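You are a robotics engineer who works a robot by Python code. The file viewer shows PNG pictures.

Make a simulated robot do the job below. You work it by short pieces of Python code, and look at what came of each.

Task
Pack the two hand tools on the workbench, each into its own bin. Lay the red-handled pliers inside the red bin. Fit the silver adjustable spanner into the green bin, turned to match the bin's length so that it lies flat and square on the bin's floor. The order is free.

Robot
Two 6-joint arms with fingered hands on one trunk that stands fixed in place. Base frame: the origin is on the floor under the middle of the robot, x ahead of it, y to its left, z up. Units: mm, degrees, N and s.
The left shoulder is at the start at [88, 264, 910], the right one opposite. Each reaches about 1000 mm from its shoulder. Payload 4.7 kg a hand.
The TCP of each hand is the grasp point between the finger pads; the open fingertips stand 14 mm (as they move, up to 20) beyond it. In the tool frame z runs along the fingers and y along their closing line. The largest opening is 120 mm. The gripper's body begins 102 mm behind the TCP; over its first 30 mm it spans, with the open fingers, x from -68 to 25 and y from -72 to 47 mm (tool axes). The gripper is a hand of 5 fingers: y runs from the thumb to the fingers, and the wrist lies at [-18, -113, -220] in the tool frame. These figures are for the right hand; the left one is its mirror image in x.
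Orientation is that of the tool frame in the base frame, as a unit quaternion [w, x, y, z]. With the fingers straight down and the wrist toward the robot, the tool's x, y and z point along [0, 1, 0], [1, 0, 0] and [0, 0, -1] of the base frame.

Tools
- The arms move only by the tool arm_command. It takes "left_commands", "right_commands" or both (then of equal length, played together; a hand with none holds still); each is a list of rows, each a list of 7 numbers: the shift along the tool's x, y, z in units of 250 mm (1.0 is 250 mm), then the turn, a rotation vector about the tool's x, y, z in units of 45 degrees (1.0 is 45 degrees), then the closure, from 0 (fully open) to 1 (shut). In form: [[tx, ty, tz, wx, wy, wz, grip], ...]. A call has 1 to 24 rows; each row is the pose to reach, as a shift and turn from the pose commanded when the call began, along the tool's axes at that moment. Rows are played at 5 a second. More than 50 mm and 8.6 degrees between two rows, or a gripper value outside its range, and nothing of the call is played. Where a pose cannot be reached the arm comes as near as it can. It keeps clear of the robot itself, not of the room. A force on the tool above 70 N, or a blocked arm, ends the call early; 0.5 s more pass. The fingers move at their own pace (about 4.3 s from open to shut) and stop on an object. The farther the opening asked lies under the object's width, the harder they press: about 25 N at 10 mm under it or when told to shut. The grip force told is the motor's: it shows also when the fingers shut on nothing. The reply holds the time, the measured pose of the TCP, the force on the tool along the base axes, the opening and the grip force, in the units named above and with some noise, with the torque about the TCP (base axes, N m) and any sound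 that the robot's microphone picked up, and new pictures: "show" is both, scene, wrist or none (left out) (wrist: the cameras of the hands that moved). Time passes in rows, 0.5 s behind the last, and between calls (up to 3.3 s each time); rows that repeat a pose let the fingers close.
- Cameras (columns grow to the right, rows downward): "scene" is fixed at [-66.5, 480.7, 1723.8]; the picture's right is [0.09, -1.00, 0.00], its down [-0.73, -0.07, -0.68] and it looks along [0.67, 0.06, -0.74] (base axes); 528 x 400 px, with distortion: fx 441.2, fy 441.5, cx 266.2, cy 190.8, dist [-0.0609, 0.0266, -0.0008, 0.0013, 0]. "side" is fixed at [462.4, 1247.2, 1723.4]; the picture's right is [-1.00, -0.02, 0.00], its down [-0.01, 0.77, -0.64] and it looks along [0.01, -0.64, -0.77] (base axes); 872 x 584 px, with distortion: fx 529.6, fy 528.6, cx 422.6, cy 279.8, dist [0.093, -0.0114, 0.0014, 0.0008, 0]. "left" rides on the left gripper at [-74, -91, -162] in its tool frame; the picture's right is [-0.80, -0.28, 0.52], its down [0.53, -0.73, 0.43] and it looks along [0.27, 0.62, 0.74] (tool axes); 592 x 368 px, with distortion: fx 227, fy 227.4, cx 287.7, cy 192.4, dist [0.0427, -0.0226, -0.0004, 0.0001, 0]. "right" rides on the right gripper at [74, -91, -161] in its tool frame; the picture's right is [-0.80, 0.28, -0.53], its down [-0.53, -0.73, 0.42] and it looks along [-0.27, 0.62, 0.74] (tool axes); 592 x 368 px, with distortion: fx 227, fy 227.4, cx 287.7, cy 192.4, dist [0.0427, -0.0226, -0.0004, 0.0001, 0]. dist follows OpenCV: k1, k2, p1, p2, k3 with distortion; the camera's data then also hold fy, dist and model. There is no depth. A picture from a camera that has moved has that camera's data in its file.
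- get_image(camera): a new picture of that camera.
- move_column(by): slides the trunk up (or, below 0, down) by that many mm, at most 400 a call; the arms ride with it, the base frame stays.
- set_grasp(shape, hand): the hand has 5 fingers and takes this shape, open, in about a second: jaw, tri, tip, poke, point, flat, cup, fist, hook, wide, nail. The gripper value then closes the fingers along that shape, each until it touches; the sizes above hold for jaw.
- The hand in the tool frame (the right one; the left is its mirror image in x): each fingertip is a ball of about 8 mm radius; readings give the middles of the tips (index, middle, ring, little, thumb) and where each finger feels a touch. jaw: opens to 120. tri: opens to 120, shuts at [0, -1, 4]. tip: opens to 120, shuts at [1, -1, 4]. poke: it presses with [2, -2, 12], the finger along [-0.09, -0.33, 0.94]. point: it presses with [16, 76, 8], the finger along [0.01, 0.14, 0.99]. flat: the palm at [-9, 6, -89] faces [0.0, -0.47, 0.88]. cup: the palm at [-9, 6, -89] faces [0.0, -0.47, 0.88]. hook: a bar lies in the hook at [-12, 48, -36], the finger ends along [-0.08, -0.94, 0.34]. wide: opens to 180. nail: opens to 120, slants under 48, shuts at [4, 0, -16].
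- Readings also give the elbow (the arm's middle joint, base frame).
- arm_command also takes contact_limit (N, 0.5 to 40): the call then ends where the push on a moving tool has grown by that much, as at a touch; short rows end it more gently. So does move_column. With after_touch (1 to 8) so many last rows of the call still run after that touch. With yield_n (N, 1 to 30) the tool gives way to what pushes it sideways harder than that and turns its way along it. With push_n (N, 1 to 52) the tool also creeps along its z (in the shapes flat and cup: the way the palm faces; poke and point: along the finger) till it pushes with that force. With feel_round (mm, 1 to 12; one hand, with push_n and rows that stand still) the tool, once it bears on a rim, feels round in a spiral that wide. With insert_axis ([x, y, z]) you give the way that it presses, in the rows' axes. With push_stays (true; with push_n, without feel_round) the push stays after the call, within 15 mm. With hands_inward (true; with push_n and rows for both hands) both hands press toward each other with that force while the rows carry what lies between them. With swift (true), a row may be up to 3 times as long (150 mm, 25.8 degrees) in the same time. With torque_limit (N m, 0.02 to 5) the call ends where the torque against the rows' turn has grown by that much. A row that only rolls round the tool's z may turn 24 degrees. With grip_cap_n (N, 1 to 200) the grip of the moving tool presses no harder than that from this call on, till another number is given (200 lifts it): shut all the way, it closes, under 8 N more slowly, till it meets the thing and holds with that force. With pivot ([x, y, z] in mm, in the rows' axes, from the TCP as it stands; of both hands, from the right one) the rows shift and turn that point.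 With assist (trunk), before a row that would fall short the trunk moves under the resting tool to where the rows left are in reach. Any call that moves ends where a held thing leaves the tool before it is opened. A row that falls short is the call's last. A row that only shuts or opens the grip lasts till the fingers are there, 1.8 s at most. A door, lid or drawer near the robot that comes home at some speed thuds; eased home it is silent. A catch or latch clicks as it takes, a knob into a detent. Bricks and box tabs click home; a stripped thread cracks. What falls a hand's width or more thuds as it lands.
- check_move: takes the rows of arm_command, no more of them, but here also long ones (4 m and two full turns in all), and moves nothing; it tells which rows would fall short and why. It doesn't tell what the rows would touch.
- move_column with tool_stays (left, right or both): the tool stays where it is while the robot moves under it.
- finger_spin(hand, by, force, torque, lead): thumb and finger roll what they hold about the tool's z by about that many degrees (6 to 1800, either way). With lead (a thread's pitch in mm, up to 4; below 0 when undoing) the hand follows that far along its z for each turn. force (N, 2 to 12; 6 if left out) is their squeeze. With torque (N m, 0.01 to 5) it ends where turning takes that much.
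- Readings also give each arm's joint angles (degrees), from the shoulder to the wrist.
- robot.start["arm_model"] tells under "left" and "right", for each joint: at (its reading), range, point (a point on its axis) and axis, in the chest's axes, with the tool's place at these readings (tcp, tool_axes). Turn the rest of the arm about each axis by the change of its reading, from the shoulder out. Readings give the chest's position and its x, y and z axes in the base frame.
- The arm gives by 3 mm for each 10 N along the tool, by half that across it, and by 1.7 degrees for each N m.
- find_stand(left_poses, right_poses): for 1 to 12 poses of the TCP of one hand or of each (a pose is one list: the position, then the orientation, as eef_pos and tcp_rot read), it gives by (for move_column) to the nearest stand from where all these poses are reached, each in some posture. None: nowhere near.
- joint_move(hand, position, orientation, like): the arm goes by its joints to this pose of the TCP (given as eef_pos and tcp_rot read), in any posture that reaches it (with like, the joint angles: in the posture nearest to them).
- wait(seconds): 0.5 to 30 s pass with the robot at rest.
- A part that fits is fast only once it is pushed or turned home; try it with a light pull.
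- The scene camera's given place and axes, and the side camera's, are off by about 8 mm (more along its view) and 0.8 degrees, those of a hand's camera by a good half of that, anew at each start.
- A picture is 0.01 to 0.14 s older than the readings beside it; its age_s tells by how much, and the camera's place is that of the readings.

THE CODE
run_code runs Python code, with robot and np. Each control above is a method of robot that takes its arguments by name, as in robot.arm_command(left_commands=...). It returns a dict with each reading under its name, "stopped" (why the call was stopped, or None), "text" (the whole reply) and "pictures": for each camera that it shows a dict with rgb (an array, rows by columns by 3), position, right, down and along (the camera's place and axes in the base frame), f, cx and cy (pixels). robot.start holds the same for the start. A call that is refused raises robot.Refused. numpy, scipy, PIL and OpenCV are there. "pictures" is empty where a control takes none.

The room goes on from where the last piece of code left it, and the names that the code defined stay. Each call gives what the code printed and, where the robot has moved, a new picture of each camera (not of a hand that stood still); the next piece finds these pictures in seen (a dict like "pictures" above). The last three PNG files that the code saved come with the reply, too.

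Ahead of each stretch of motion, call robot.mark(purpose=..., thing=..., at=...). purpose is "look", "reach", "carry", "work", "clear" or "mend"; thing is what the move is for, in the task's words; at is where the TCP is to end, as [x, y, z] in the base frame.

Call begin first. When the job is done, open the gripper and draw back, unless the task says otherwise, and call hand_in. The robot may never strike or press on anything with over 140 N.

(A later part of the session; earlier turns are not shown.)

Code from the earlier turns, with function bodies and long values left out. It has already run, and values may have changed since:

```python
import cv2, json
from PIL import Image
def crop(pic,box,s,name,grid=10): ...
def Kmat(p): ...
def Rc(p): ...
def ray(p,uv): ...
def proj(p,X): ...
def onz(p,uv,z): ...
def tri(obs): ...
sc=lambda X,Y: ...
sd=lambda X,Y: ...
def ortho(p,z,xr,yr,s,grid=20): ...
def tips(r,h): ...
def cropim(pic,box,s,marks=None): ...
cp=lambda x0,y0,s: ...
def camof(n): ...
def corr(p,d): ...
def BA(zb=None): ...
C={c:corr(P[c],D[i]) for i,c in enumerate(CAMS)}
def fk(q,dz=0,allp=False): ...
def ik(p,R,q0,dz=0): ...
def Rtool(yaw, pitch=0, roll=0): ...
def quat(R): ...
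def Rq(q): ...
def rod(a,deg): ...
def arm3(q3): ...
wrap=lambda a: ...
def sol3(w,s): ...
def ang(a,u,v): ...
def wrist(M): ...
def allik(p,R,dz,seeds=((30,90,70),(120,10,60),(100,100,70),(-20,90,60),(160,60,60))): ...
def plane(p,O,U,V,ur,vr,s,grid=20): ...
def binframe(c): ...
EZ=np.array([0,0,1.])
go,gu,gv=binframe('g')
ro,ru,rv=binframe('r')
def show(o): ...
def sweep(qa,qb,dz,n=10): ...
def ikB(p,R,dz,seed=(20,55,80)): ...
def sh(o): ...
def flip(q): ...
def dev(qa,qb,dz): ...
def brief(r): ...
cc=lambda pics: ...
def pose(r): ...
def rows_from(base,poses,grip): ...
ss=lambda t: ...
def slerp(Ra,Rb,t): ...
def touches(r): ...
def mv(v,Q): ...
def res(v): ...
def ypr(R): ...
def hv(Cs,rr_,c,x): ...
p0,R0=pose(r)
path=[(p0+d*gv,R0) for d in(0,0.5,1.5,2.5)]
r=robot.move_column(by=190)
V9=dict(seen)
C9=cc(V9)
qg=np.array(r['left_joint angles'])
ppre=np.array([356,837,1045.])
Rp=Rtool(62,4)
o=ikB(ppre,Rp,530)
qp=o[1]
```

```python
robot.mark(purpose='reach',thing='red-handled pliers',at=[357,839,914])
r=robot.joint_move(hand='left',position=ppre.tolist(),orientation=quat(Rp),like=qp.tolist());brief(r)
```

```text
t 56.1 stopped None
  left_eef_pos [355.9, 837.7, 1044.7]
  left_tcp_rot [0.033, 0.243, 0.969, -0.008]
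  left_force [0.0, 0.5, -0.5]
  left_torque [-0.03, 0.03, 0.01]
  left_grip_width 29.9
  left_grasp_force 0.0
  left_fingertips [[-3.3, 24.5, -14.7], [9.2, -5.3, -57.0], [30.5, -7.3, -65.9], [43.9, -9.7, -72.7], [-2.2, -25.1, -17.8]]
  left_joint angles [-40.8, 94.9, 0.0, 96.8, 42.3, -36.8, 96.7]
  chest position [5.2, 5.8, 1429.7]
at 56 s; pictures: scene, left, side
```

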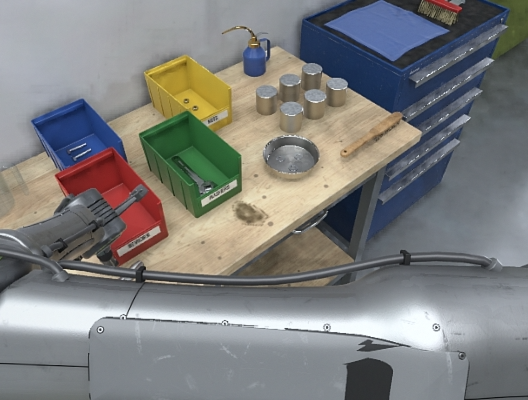

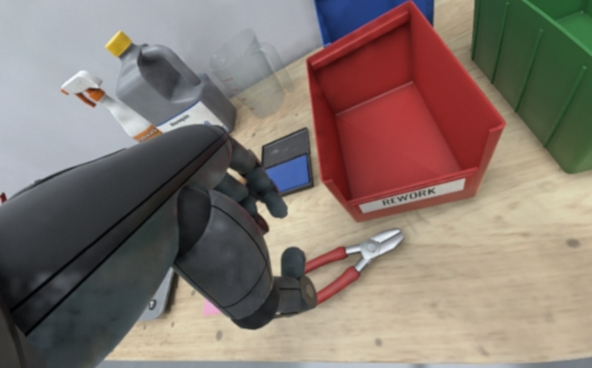

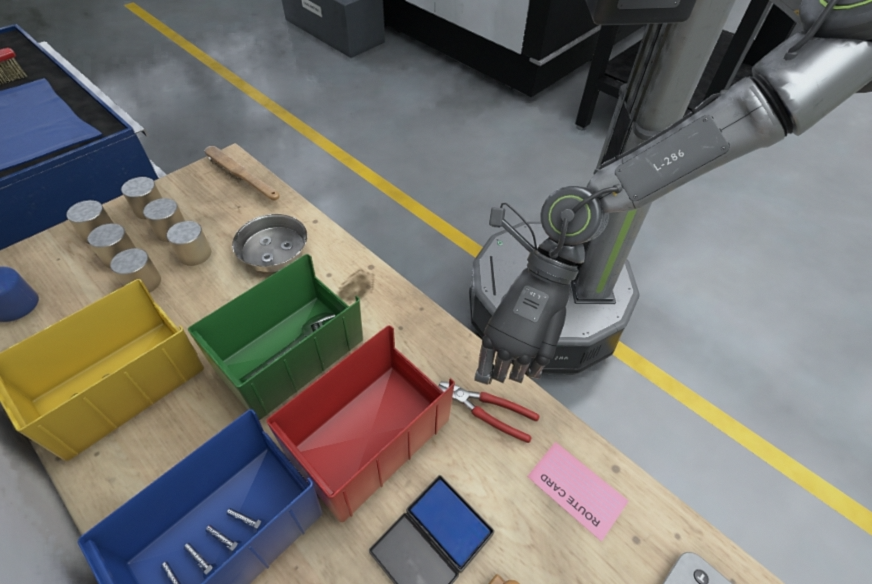

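```python
V10=dict(seen);r10=r;C10=cc(V10)
pa=np.array([np.cos(np.radians(-25.8)),np.sin(np.radians(-25.8)),0]);pb=np.array([-pa[1],pa[0],0]);pv=np.array([402.5,817.2,0])
Image.fromarray(np.vstack([plane(c,pv+906.5*EZ,pa,-pb,(-150,70),(-45,45),5,10) for c in(C10['left'],C10['side'],C['scene'])])).save('a.png')
Image.fromarray(cropim(V10['left'],(280,200,430,320),8)).save('b.png')
Image.fromarray(np.vstack([plane(C10['left'],ro+z*EZ,ru,-rv,(-135,135),(-90,90),3) for z in(1022,903)])).save('c.png')
```

```text
at 56 s; pictures: a.png, b.png, c.png
```

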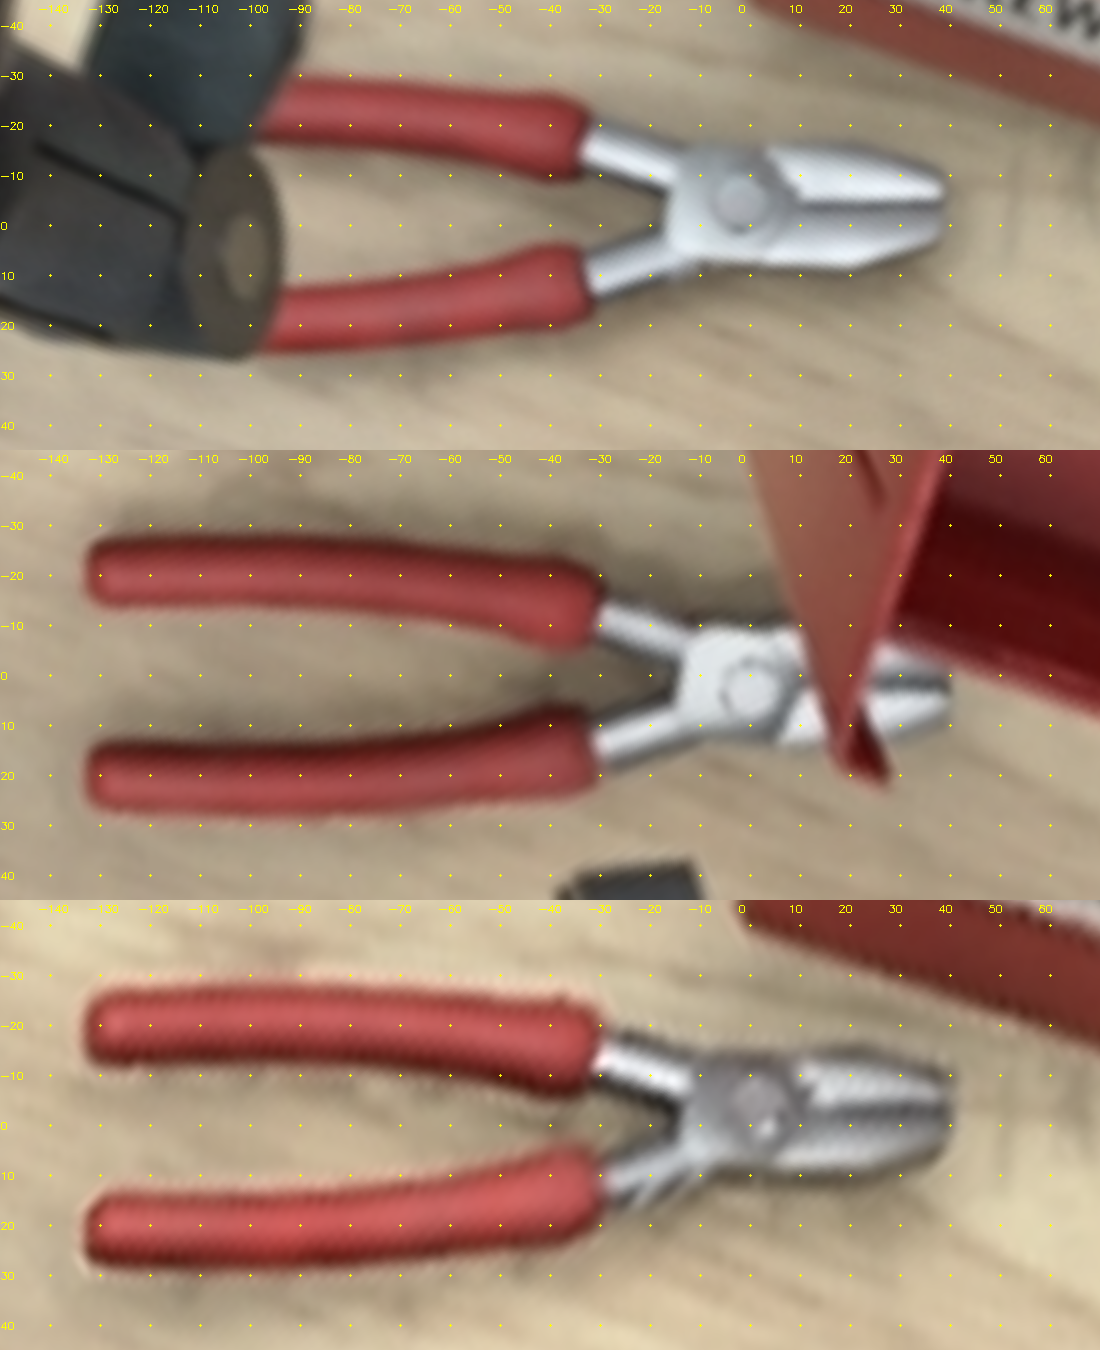

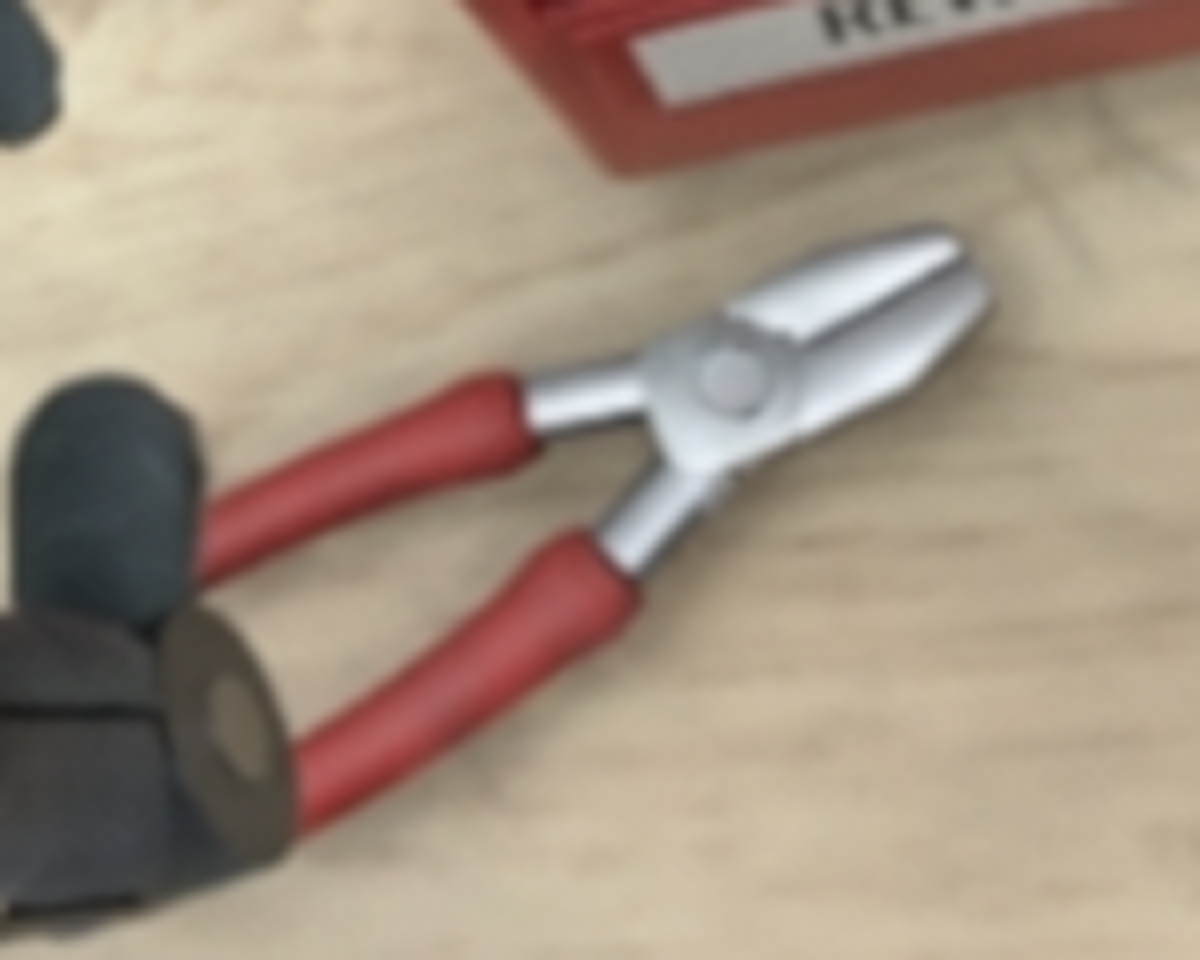

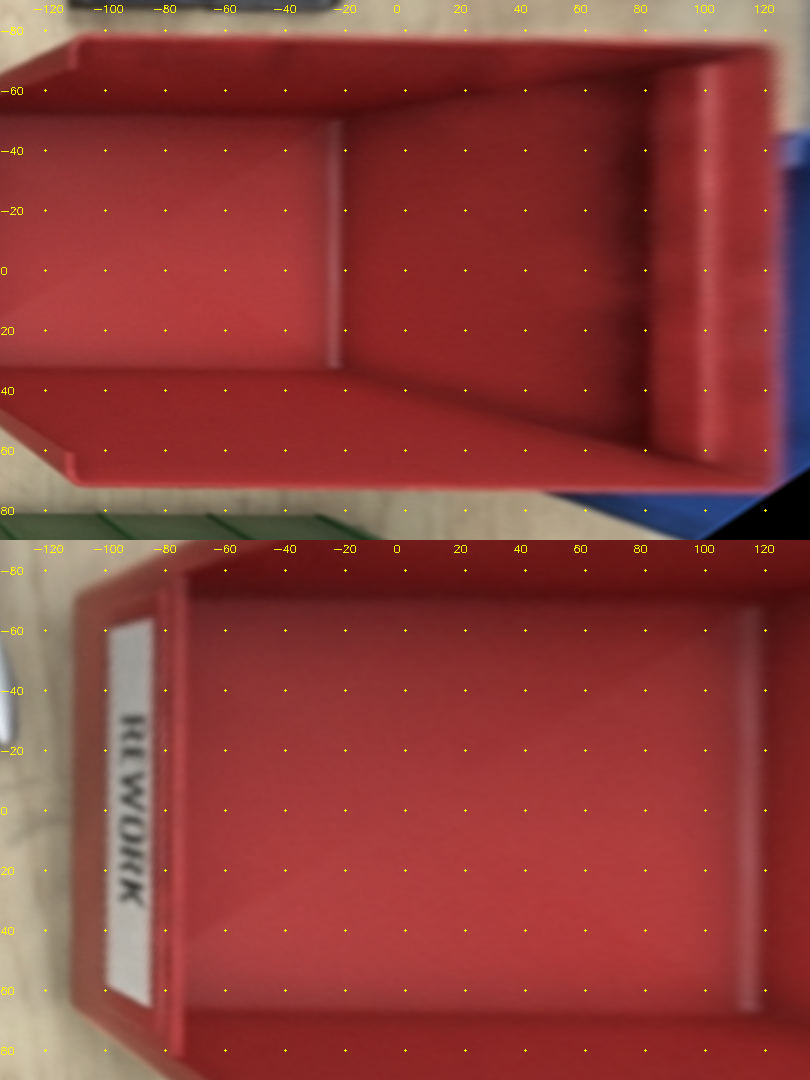

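```python
r=robot.set_grasp(shape='tri',hand='left')
p0,R0=pose(r);Rp=Rtool(61,4);pg=pv-48*pa+1*pb+926*EZ
N=11;path=[(p0+(pg-p0)*ss(i/N),slerp(R0,Rp,ss(i/N))) for i in range(1,N+1)]
rows=rows_from((p0,R0),path,0.46)
ck=robot.check_move(left_commands=rows);print(ck['text'])
if ck['text'].startswith('every row'):
    r=robot.arm_command(left_commands=rows);brief(r);print(tips(r,'left'),pg)
```

```text
every row is in reach
left fingertips at the last pose, as now bent (base frame): [[401.0, 891.0, 923.0], [382.0, 901.0, 920.0], [326.0, 847.0, 990.0], [312.0, 853.0, 996.0], [326.0, 777.0, 925.0]]
t 60.5 stopped None
  left_eef_pos [359.0, 838.9, 926.0]
  left_tcp_rot [0.031, 0.248, 0.968, -0.01]
  left_force [-1.2, 0.5, 0.2]
  left_torque [-0.01, 0.0, -0.01]
  left_grip_width 64.9
  left_grasp_force 0.1
  left_fingertips [[-10.1, 41.1, 5.2], [11.5, 40.6, 5.7], [30.5, -7.3, -65.9], [43.4, -9.7, -72.9], [-0.3, -41.7, 4.7]]
  left_joint angles [-22.7, 68.9, 0.0, 85.7, 34.9, -45.0, 72.7]
  chest position [5.1, 5.8, 1429.7]
  * left joints allow a turn about the tool's z of [20.0, -130.0]
[[387.9 869.9 921.3]
 [368.8 879.8 919.4]
 [325.2 849.4 989.8]
 [312.3 853.7 996. ]
 [339.5 802.  921.5]] [359.7 839.  926. ]
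at 61 s; pictures: scene, left, side
```

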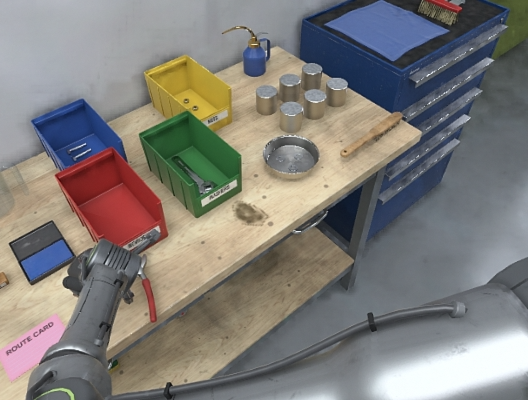

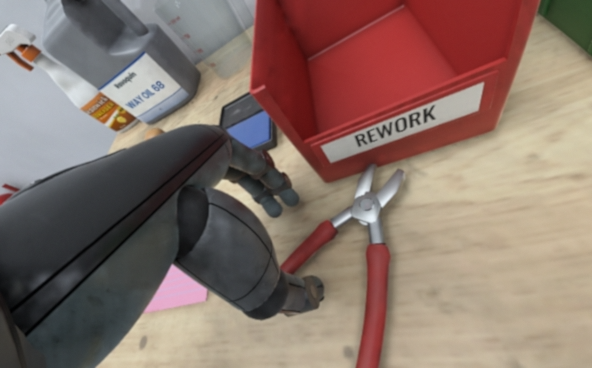

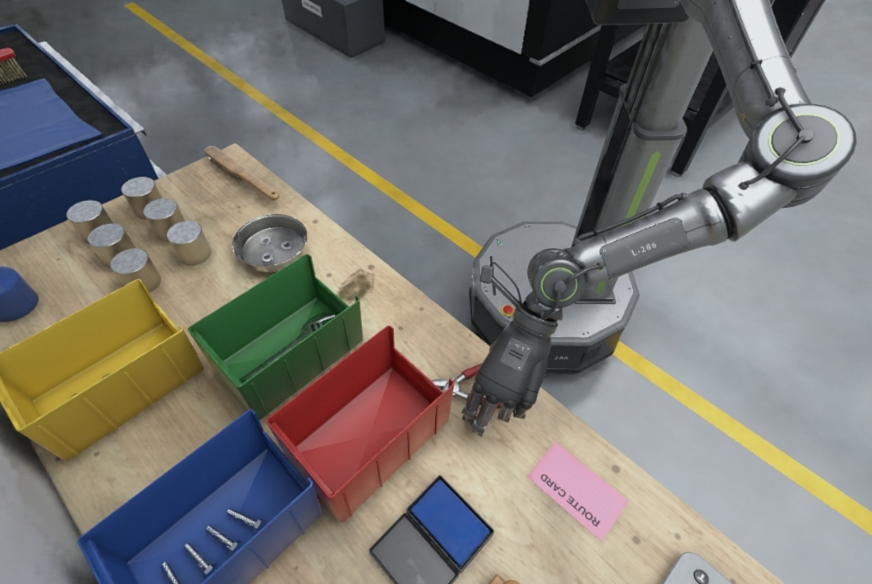

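```python
print(r['text'])
V11=dict(seen);r11=r;C11=cc(V11);T=tips(r11,'left')[[0,1,4]]
ims=[]
for c in('left','scene','side'):
    im=ortho(C11[c],906.5,(250,490),(710,920),3)
    for t in T: cv2.circle(im,(int((t[0]-250)*3),int((920-t[1])*3)),25,(0,255,0),1)
    ims.append(im)
ims.append(ortho(C10['left'],906.5,(250,490),(710,920),3))
Image.fromarray(np.vstack([np.hstack(ims[:2]),np.hstack(ims[2:])])).save('a.png')
G=robot.get_image(camera='left')['pictures']['left']
Image.fromarray(np.hstack([cropim(V11['left'],(230,130,450,368),3),cropim(G,(230,130,450,368),3)])).save('b.png')
```

```text
t: 60.5
left_eef_pos: [359.0, 838.9, 926.0]
left_tcp_rot: [0.031, 0.248, 0.968, -0.01]
left_force: [-1.2, 0.5, 0.2]
left_torque: [-0.01, 0.0, -0.01]
left_grip_width: 64.9
left_grasp_force: 0.1
left_shape: tri
left_fingertips: [[-10.1, 41.1, 5.2], [11.5, 40.6, 5.7], [30.5, -7.3, -65.9], [43.4, -9.7, -72.9], [-0.3, -41.7, 4.7]]
left_joint angles: [-22.7, 68.9, 0.0, 85.7, 34.9, -45.0, 72.7]
left_elbow: [-8.4, 661.5, 1285.1]
right_eef_pos: [698.5, 132.3, 1660.3]
right_tcp_rot: [0.0, 0.707, 0.708, -0.001]
right_force: [0.1, 0.1, 0.7]
right_torque: [-0.02, -0.02, 0.02]
right_grip_width: 119.5
right_grasp_force: 0.0
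right_shape: jaw
right_fingertips: [[6.9, 67.0, 4.1], [-12.9, 68.4, 5.2], [-32.8, 69.3, -0.6], [-50.9, 67.0, -22.1], [0.3, -69.2, 3.4]]
right_joint angles: [121.1, -1.0, 0.0, 32.9, 11.6, -111.3, 33.3]
right_elbow: [421.3, -57.6, 1649.4]
left joints allow a turn about the tool's z of: [20.0, -130.0]
trunk travel left (down, up): [-907.0, 33.0]
chest position: [5.1, 5.8, 1429.7]
chest axes: [[1.0, 0.0, -0.0031], [0.0, 1.0, -0.0036], [0.0031, 0.0036, 1.0]]
at 61 s; pictures: a.png, b.png
```

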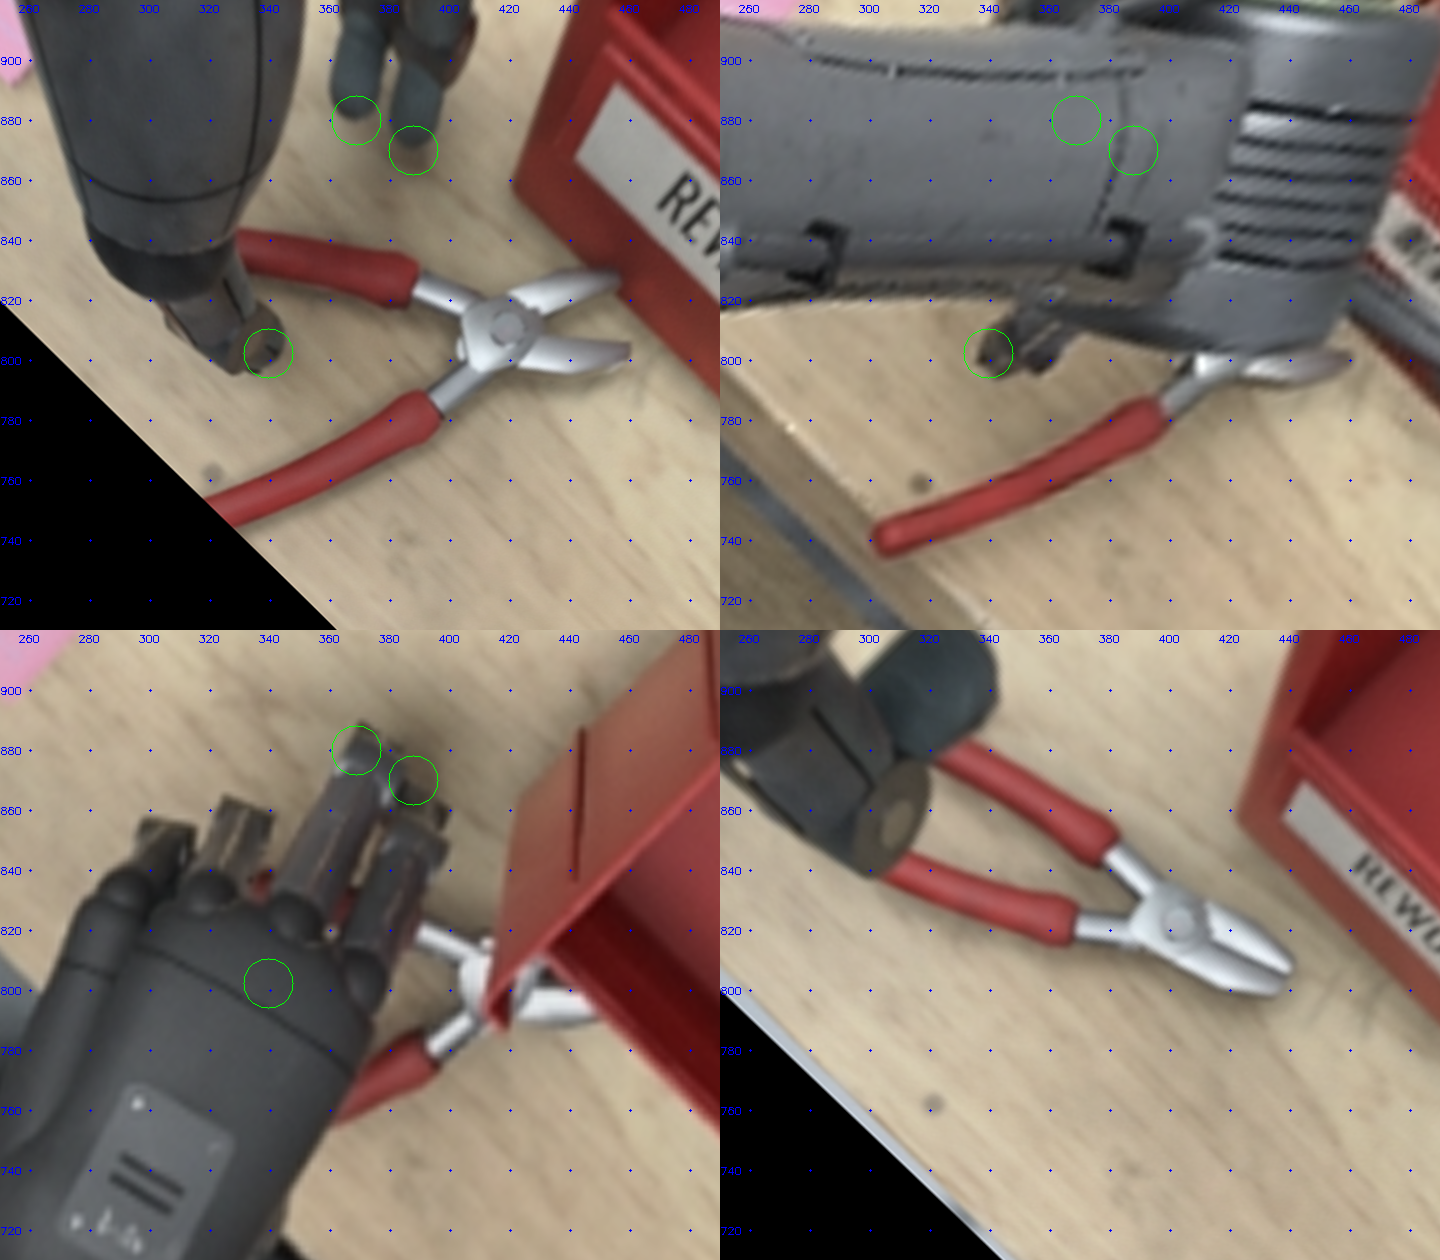

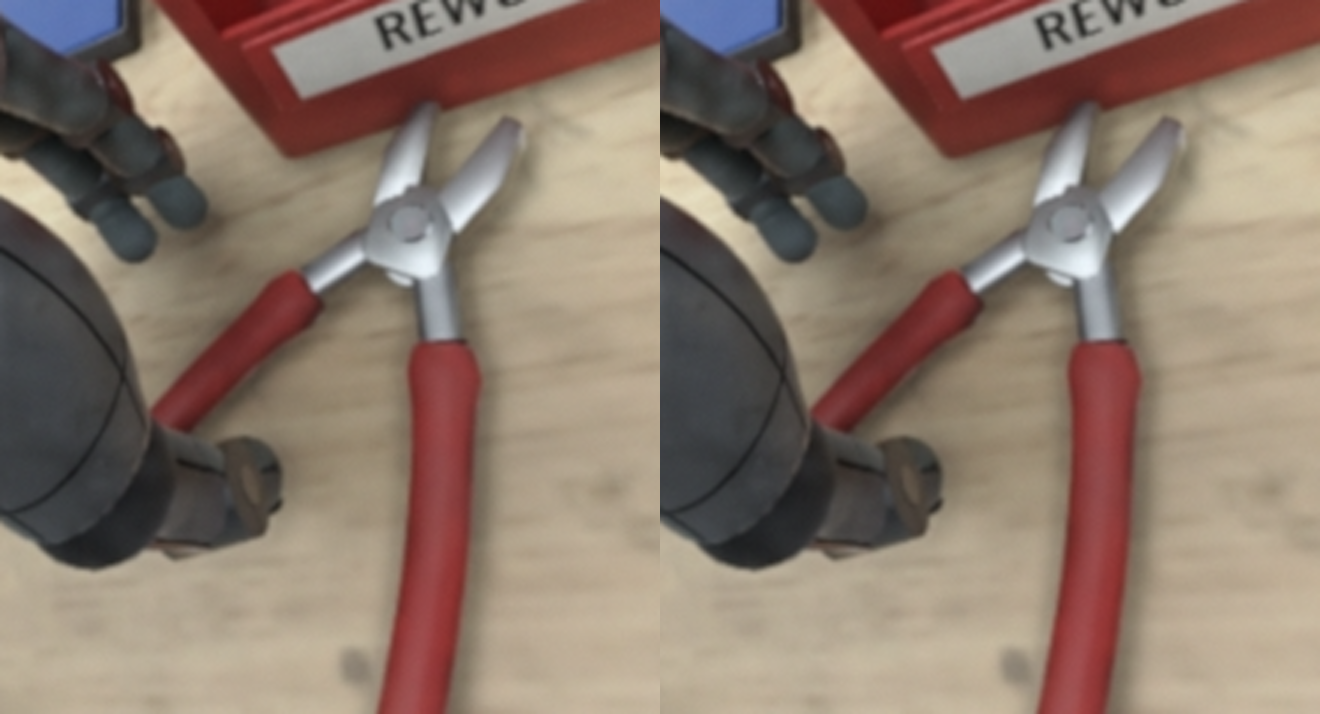

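```python
pv=np.array([418,807,0.]);pa=np.array([np.cos(np.radians(8.5)),np.sin(np.radians(8.5)),0]);pb=np.array([-pa[1],pa[0],0])
pg=pv-39*pa+1.5*pb+934*EZ
robot.mark(purpose='mend',thing='red-handled pliers',at=[round(pg[0]),round(pg[1]),915])
p0,R0=pose(r);Rp=Rtool(96,2.5)
N=12;path=[];gr=[]
for i in range(1,N+1):
    t=i/N;k=ss((t-.15)/.8);p=p0+(pg-p0)*k;p[2]=926+16*ss(t/.25)-8*ss((t-.65)/.35);path.append((p,slerp(R0,Rp,k)));gr.append(.46 if i<3 else .19)
rows=rows_from((p0,R0),path,gr)
ck=robot.check_move(left_commands=rows);print(ck['text'])
if ck['text'].startswith('every row'):
    r=robot.arm_command(left_commands=rows);brief(r);print(tips(r,'left'),pg)
```

```text
every row is in reach
left fingertips at the last pose, as now bent (base frame): [[386.0, 843.0, 930.0], [365.0, 841.0, 929.0], [348.0, 790.0, 999.0], [335.0, 787.0, 1005.0], [384.0, 760.0, 931.0]]
t 63.3 stopped None
  left_eef_pos [378.6, 801.9, 935.2]
  left_tcp_rot [0.025, -0.051, 0.998, -0.001]
  left_force [0.5, 0.2, -0.3]
  left_torque [0.03, 0.03, -0.04]
  left_grip_width 98.8
  left_grasp_force 0.0
  left_fingertips [[-9.8, 56.5, 5.6], [10.3, 56.9, 5.1], [30.5, -7.3, -65.9], [43.4, -9.7, -72.9], [-0.1, -57.8, 4.4]]
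  left_joint angles [-10.8, 61.8, 0.0, 91.3, 24.7, -82.1, 100.7]
  chest position [5.3, 5.5, 1429.7]
  * left joints allow a turn about the tool's z of [70.0, -120.0]
[[ 382.9  859.1  929.8]
 [ 362.8  857.5  929.3]
 [ 345.7  791.5  999.5]
 [ 332.8  787.8 1005.9]
 [ 384.8  744.4  931.1]] [379.2 802.7 934. ]
at 63 s; pictures: scene, left, side
```

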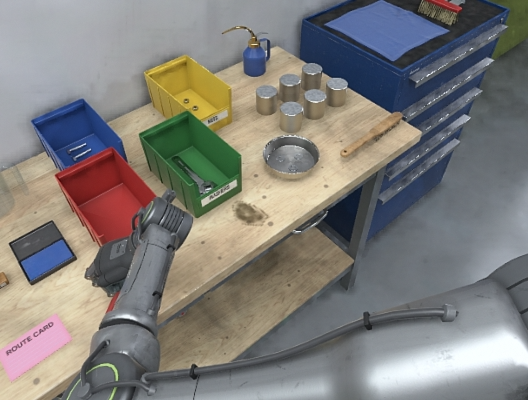

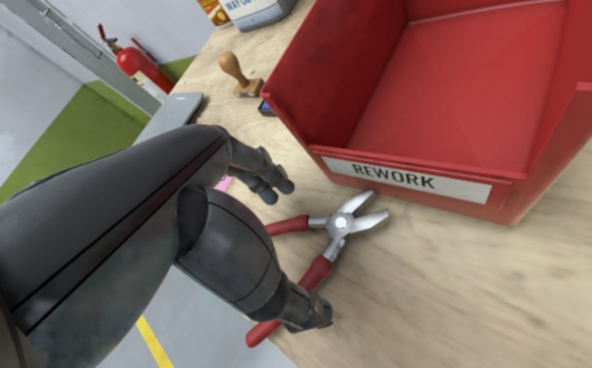

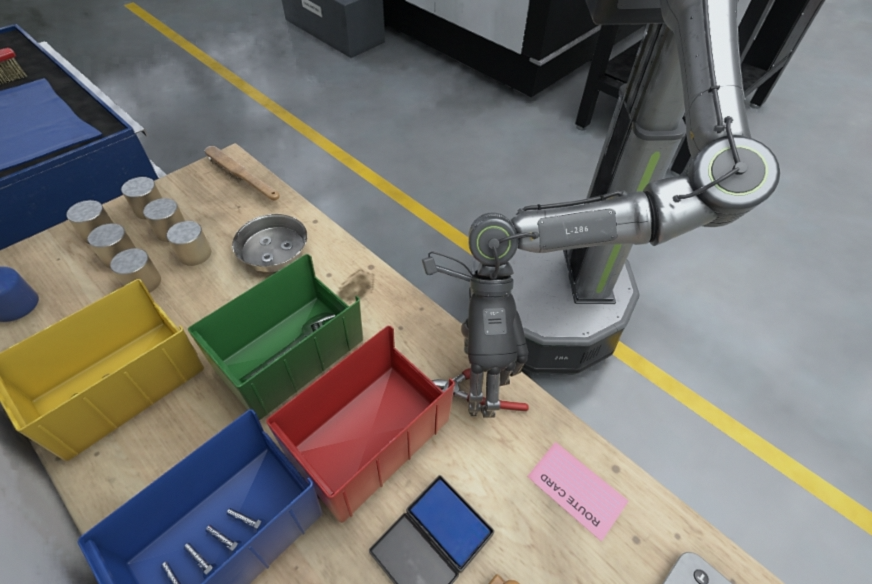

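```python
def topview(r,pics,z=906.5,name='a.png',xr=(250,490),yr=(710,920)):
    Cs=cc(pics);T=tips(r,'left')[[0,1,4]];ims=[]
    for c in('left','side'):
        im=ortho(Cs[c],z,xr,yr,3)
        for t in T: cv2.circle(im,(int((t[0]-xr[0])*3),int((yr[1]-t[1])*3)),25,(0,255,0),1)
        ims.append(im)
    Image.fromarray(np.hstack(ims)).save(name)
V12=dict(seen);topview(r,V12)
```

```text
at 63 s; pictures: a.png
```

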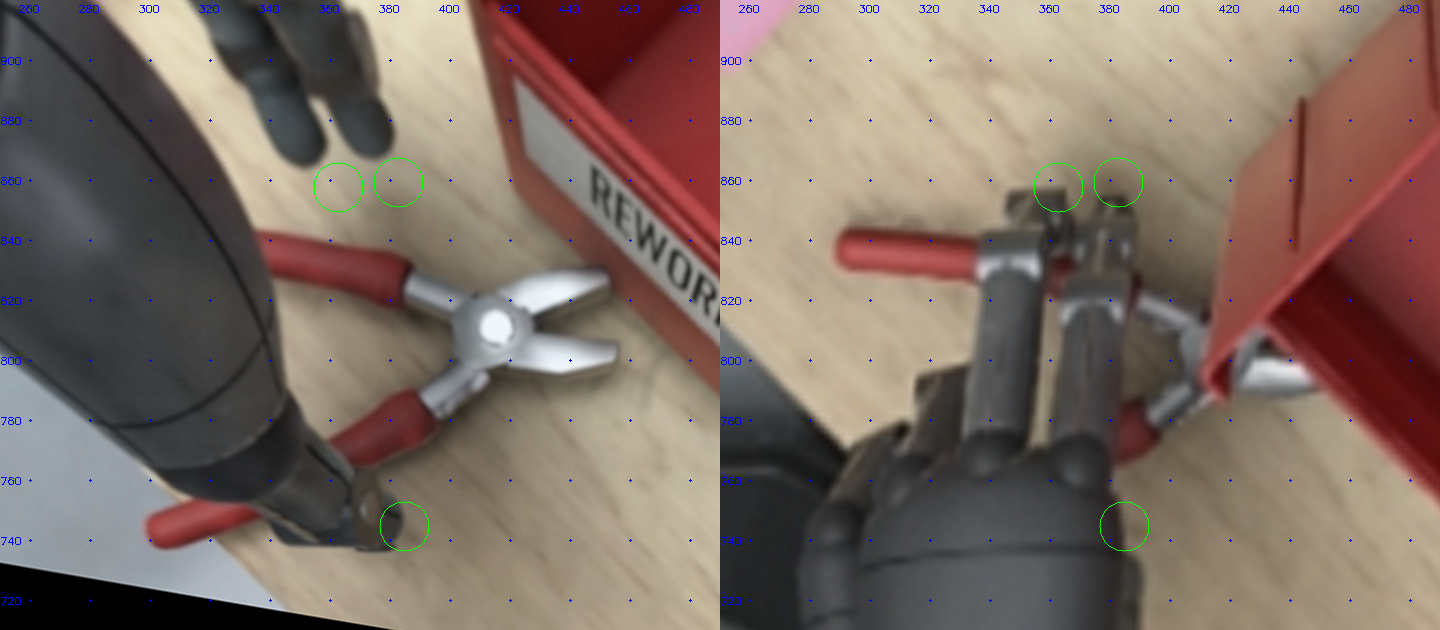

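```python
robot.mark(purpose='reach',thing='red-handled pliers',at=[375,802,914])
p0,R0=pose(r);pg=pv-44*pa+2*pb
path=[(p0+(pg+930*EZ-p0)*np.array([.5,.5,1]),Rp)]+[(pg+z*EZ,Rp) for z in(925,920,917,916,915,914,913,912,911)]
r=robot.arm_command(left_commands=rows_from((p0,R0),path,0.25),contact_limit=3);brief(r);touches(r);print(tips(r,'left'))
```

```text
t 65.8 stopped stopped in row 10 (left hand): the force on the tool changed by as much as was asked; the commanded pose now lies on the row's line, as far along as the tool got
  left_eef_pos [375.2, 800.6, 914.6]
  left_tcp_rot [0.018, -0.051, 0.999, 0.004]
  left_force [-0.4, -0.5, 1.9]
  left_torque [0.11, 0.05, 0.07]
  left_grip_width 91.1
  left_grasp_force 0.1
  left_fingertips [[-9.9, 52.9, 4.8], [10.4, 52.8, 4.2], [30.5, -7.3, -65.9], [43.5, -10.1, -72.8], [0.0, -54.2, 4.2]]
  left_joint angles [-10.2, 59.0, 0.0, 89.1, 21.3, -81.4, 99.4]
  chest position [3.2, 4.4, 1430.6]
  * left_touch [None, [14.7, 53.7, 14.5], None, None, None]
  * left joints allow a turn about the tool's z of [70.0, -110.0]
  * stopped in row 10 (left hand) the force on the tool changed by as much as was asked; the commanded pose now lies on the row's line, as far along as the tool got
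touch [355.6 852.7 899.9]
[[379.8 854.3 910.5]
 [359.6 852.1 910.3]
 [343.3 789.6 979.3]
 [330.4 785.4 985.7]
 [380.9 746.7 910.1]]
at 66 s; pictures: scene, left, side
```

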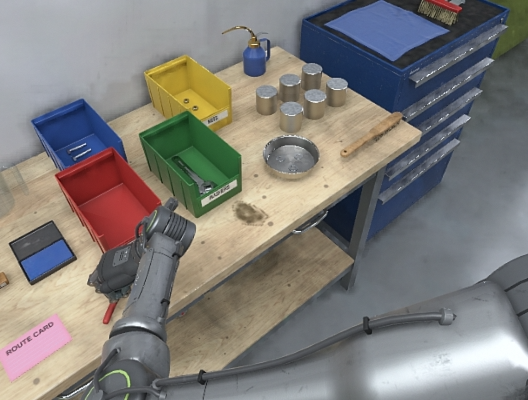

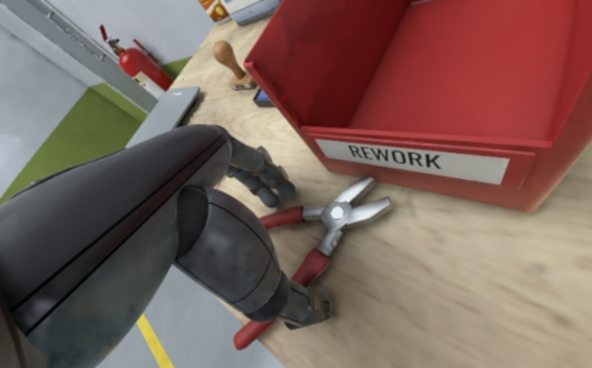

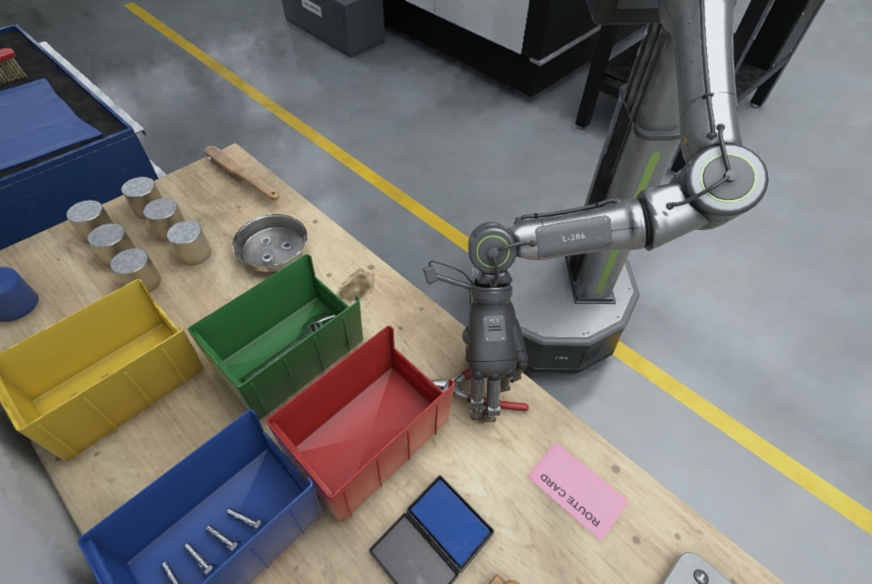

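```python
rows=[[7*float(ss((i-2)/6))/250,0,0,0,0,0,1.0] for i in range(1,12)]
r=robot.arm_command(left_commands=rows,grip_cap_n=12);brief(r);touches(r);print(tips(r,'left'))
pics={c:robot.get_image(camera=c)['pictures'][c] for c in('left','side')};topview(r,pics)
Image.fromarray(cropim(pics['left'],(180,130,440,368),4)).save('b.png')
```

```text
t 69.7 stopped None
  left_eef_pos [369.3, 801.4, 914.6]
  left_tcp_rot [0.02, -0.051, 0.998, 0.004]
  left_force [2.1, 1.4, 1.9]
  left_torque [0.01, 0.02, -0.04]
  left_grip_width 41.5
  left_grasp_force 12.3
  left_fingertips [[-11.3, 26.5, 5.0], [11.5, 29.3, 3.2], [30.5, -4.1, -77.2], [43.9, -6.3, -83.9], [-0.1, -33.6, 2.4]]
  left_joint angles [-11.4, 59.7, 0.0, 90.1, 22.0, -81.0, 100.2]
  chest position [4.5, 4.0, 1430.6]
  * left_mean force [2.95, 0.32, 1.8]
  * left_touch [[-10.3, 22.1, 6.8], [11.8, 22.5, 6.3], None, None, [-0.6, -26.0, 5.2]]
  * right_mean force [-0.38, -0.02, 0.02]
  * left joints allow a turn about the tool's z of [70.0, -120.0]
touch [377.6 824.5 908.4]
touch [355.5 822.6 908. ]
touch [372.8 775.6 909.3]
[[378.  829.  910.2]
 [355.  829.4 911.1]
 [336.3 793.4 990.5]
 [323.  789.8 996.6]
 [372.9 768.  912. ]]
at 70 s; pictures: scene, left, side, a.png, b.png
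```

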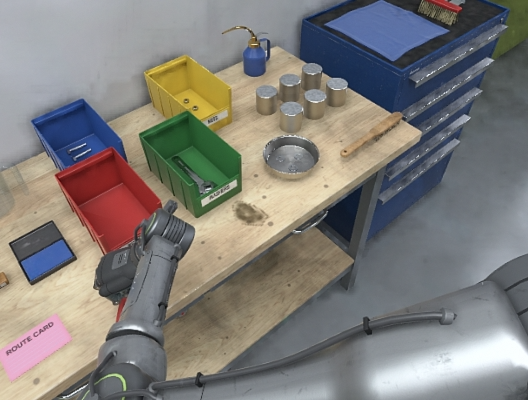

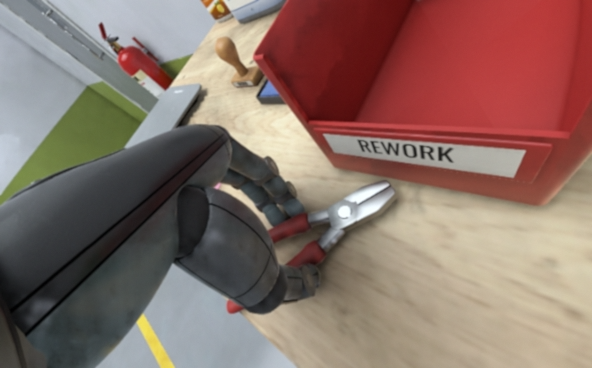

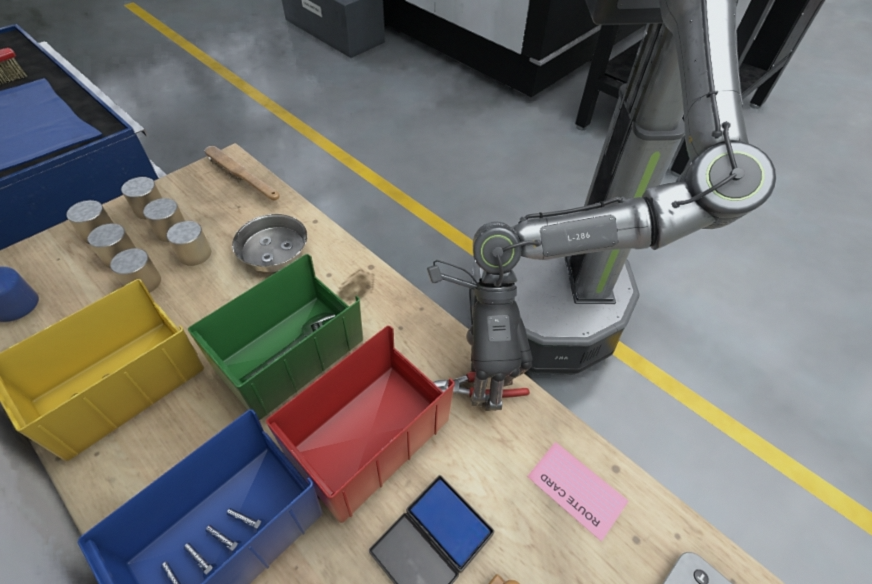

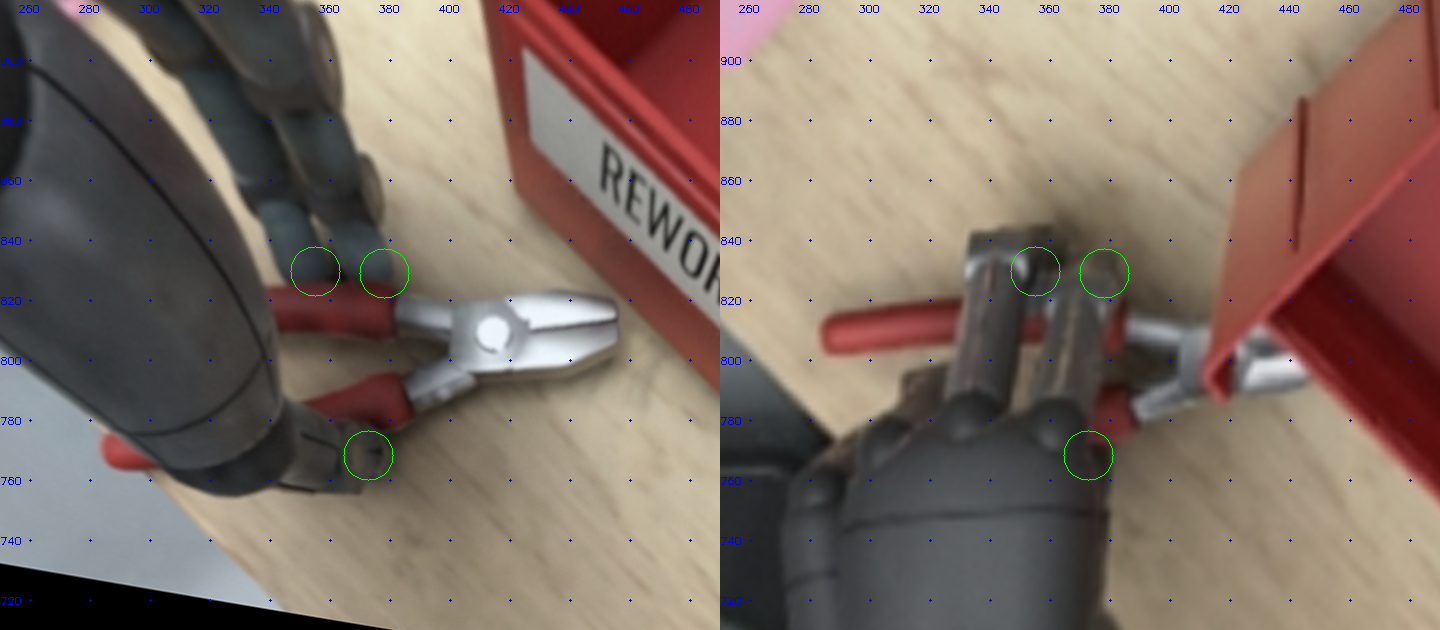

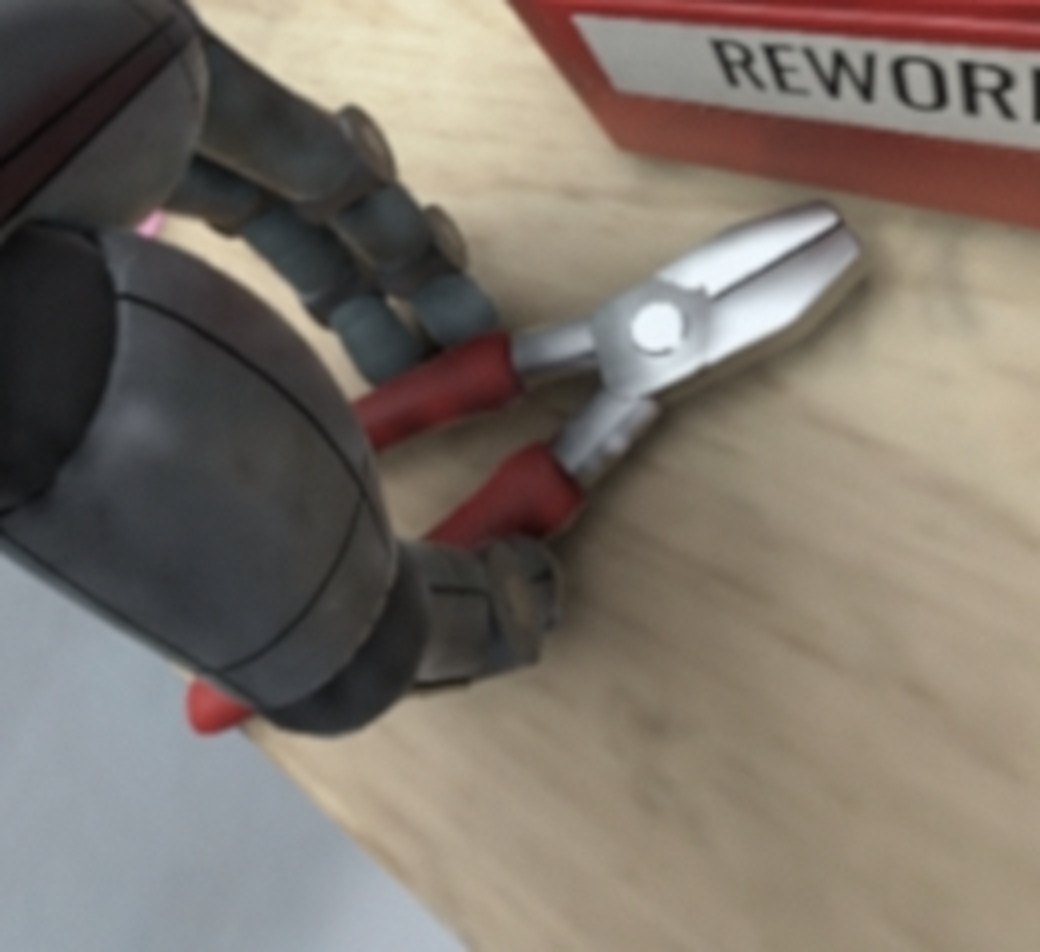

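```python
V13=dict(seen);r13=r
robot.mark(purpose='carry',thing='red-handled pliers',at=[549,882,919])
p0,R0=pose(r)
path=[(p0+d,R0) for d in([0,0,2],[0,0,6],[0,0,11],[0,0,17])]
r=robot.arm_command(left_commands=rows_from((p0,R0),path,1.0));brief(r);print(tips(r,'left'));touches(r)
```

```text
t 71.0 stopped None
  left_eef_pos [367.6, 801.3, 931.2]
  left_tcp_rot [0.02, -0.051, 0.998, 0.004]
  left_force [0.0, -0.4, -2.7]
  left_torque [-0.01, -0.01, 0.0]
  left_grip_width 41.6
  left_grasp_force 12.2
  left_fingertips [[-11.3, 26.5, 5.0], [9.6, 29.6, 4.0], [30.5, -4.1, -77.2], [43.9, -6.3, -83.9], [-0.1, -33.6, 2.4]]
  left_joint angles [-12.2, 61.8, 0.0, 92.2, 23.9, -82.1, 101.3]
  chest position [4.2, 4.5, 1430.6]
  * left_touch [[-10.3, 21.0, 6.6], [10.8, 22.9, 6.3], None, None, [0.2, -25.6, 5.7]]
  * left joints allow a turn about the tool's z of [70.0, -120.0]
[[ 376.3  828.9  926.8]
 [ 355.2  829.8  927. ]
 [ 334.6  793.3 1007.1]
 [ 321.3  789.7 1013.2]
 [ 371.2  767.9  928.6]]
touch [376.  823.3 925.1]
touch [354.8 823.  924.6]
touch [370.2 775.9 925.3]
at 71 s; pictures: scene, left, side
```

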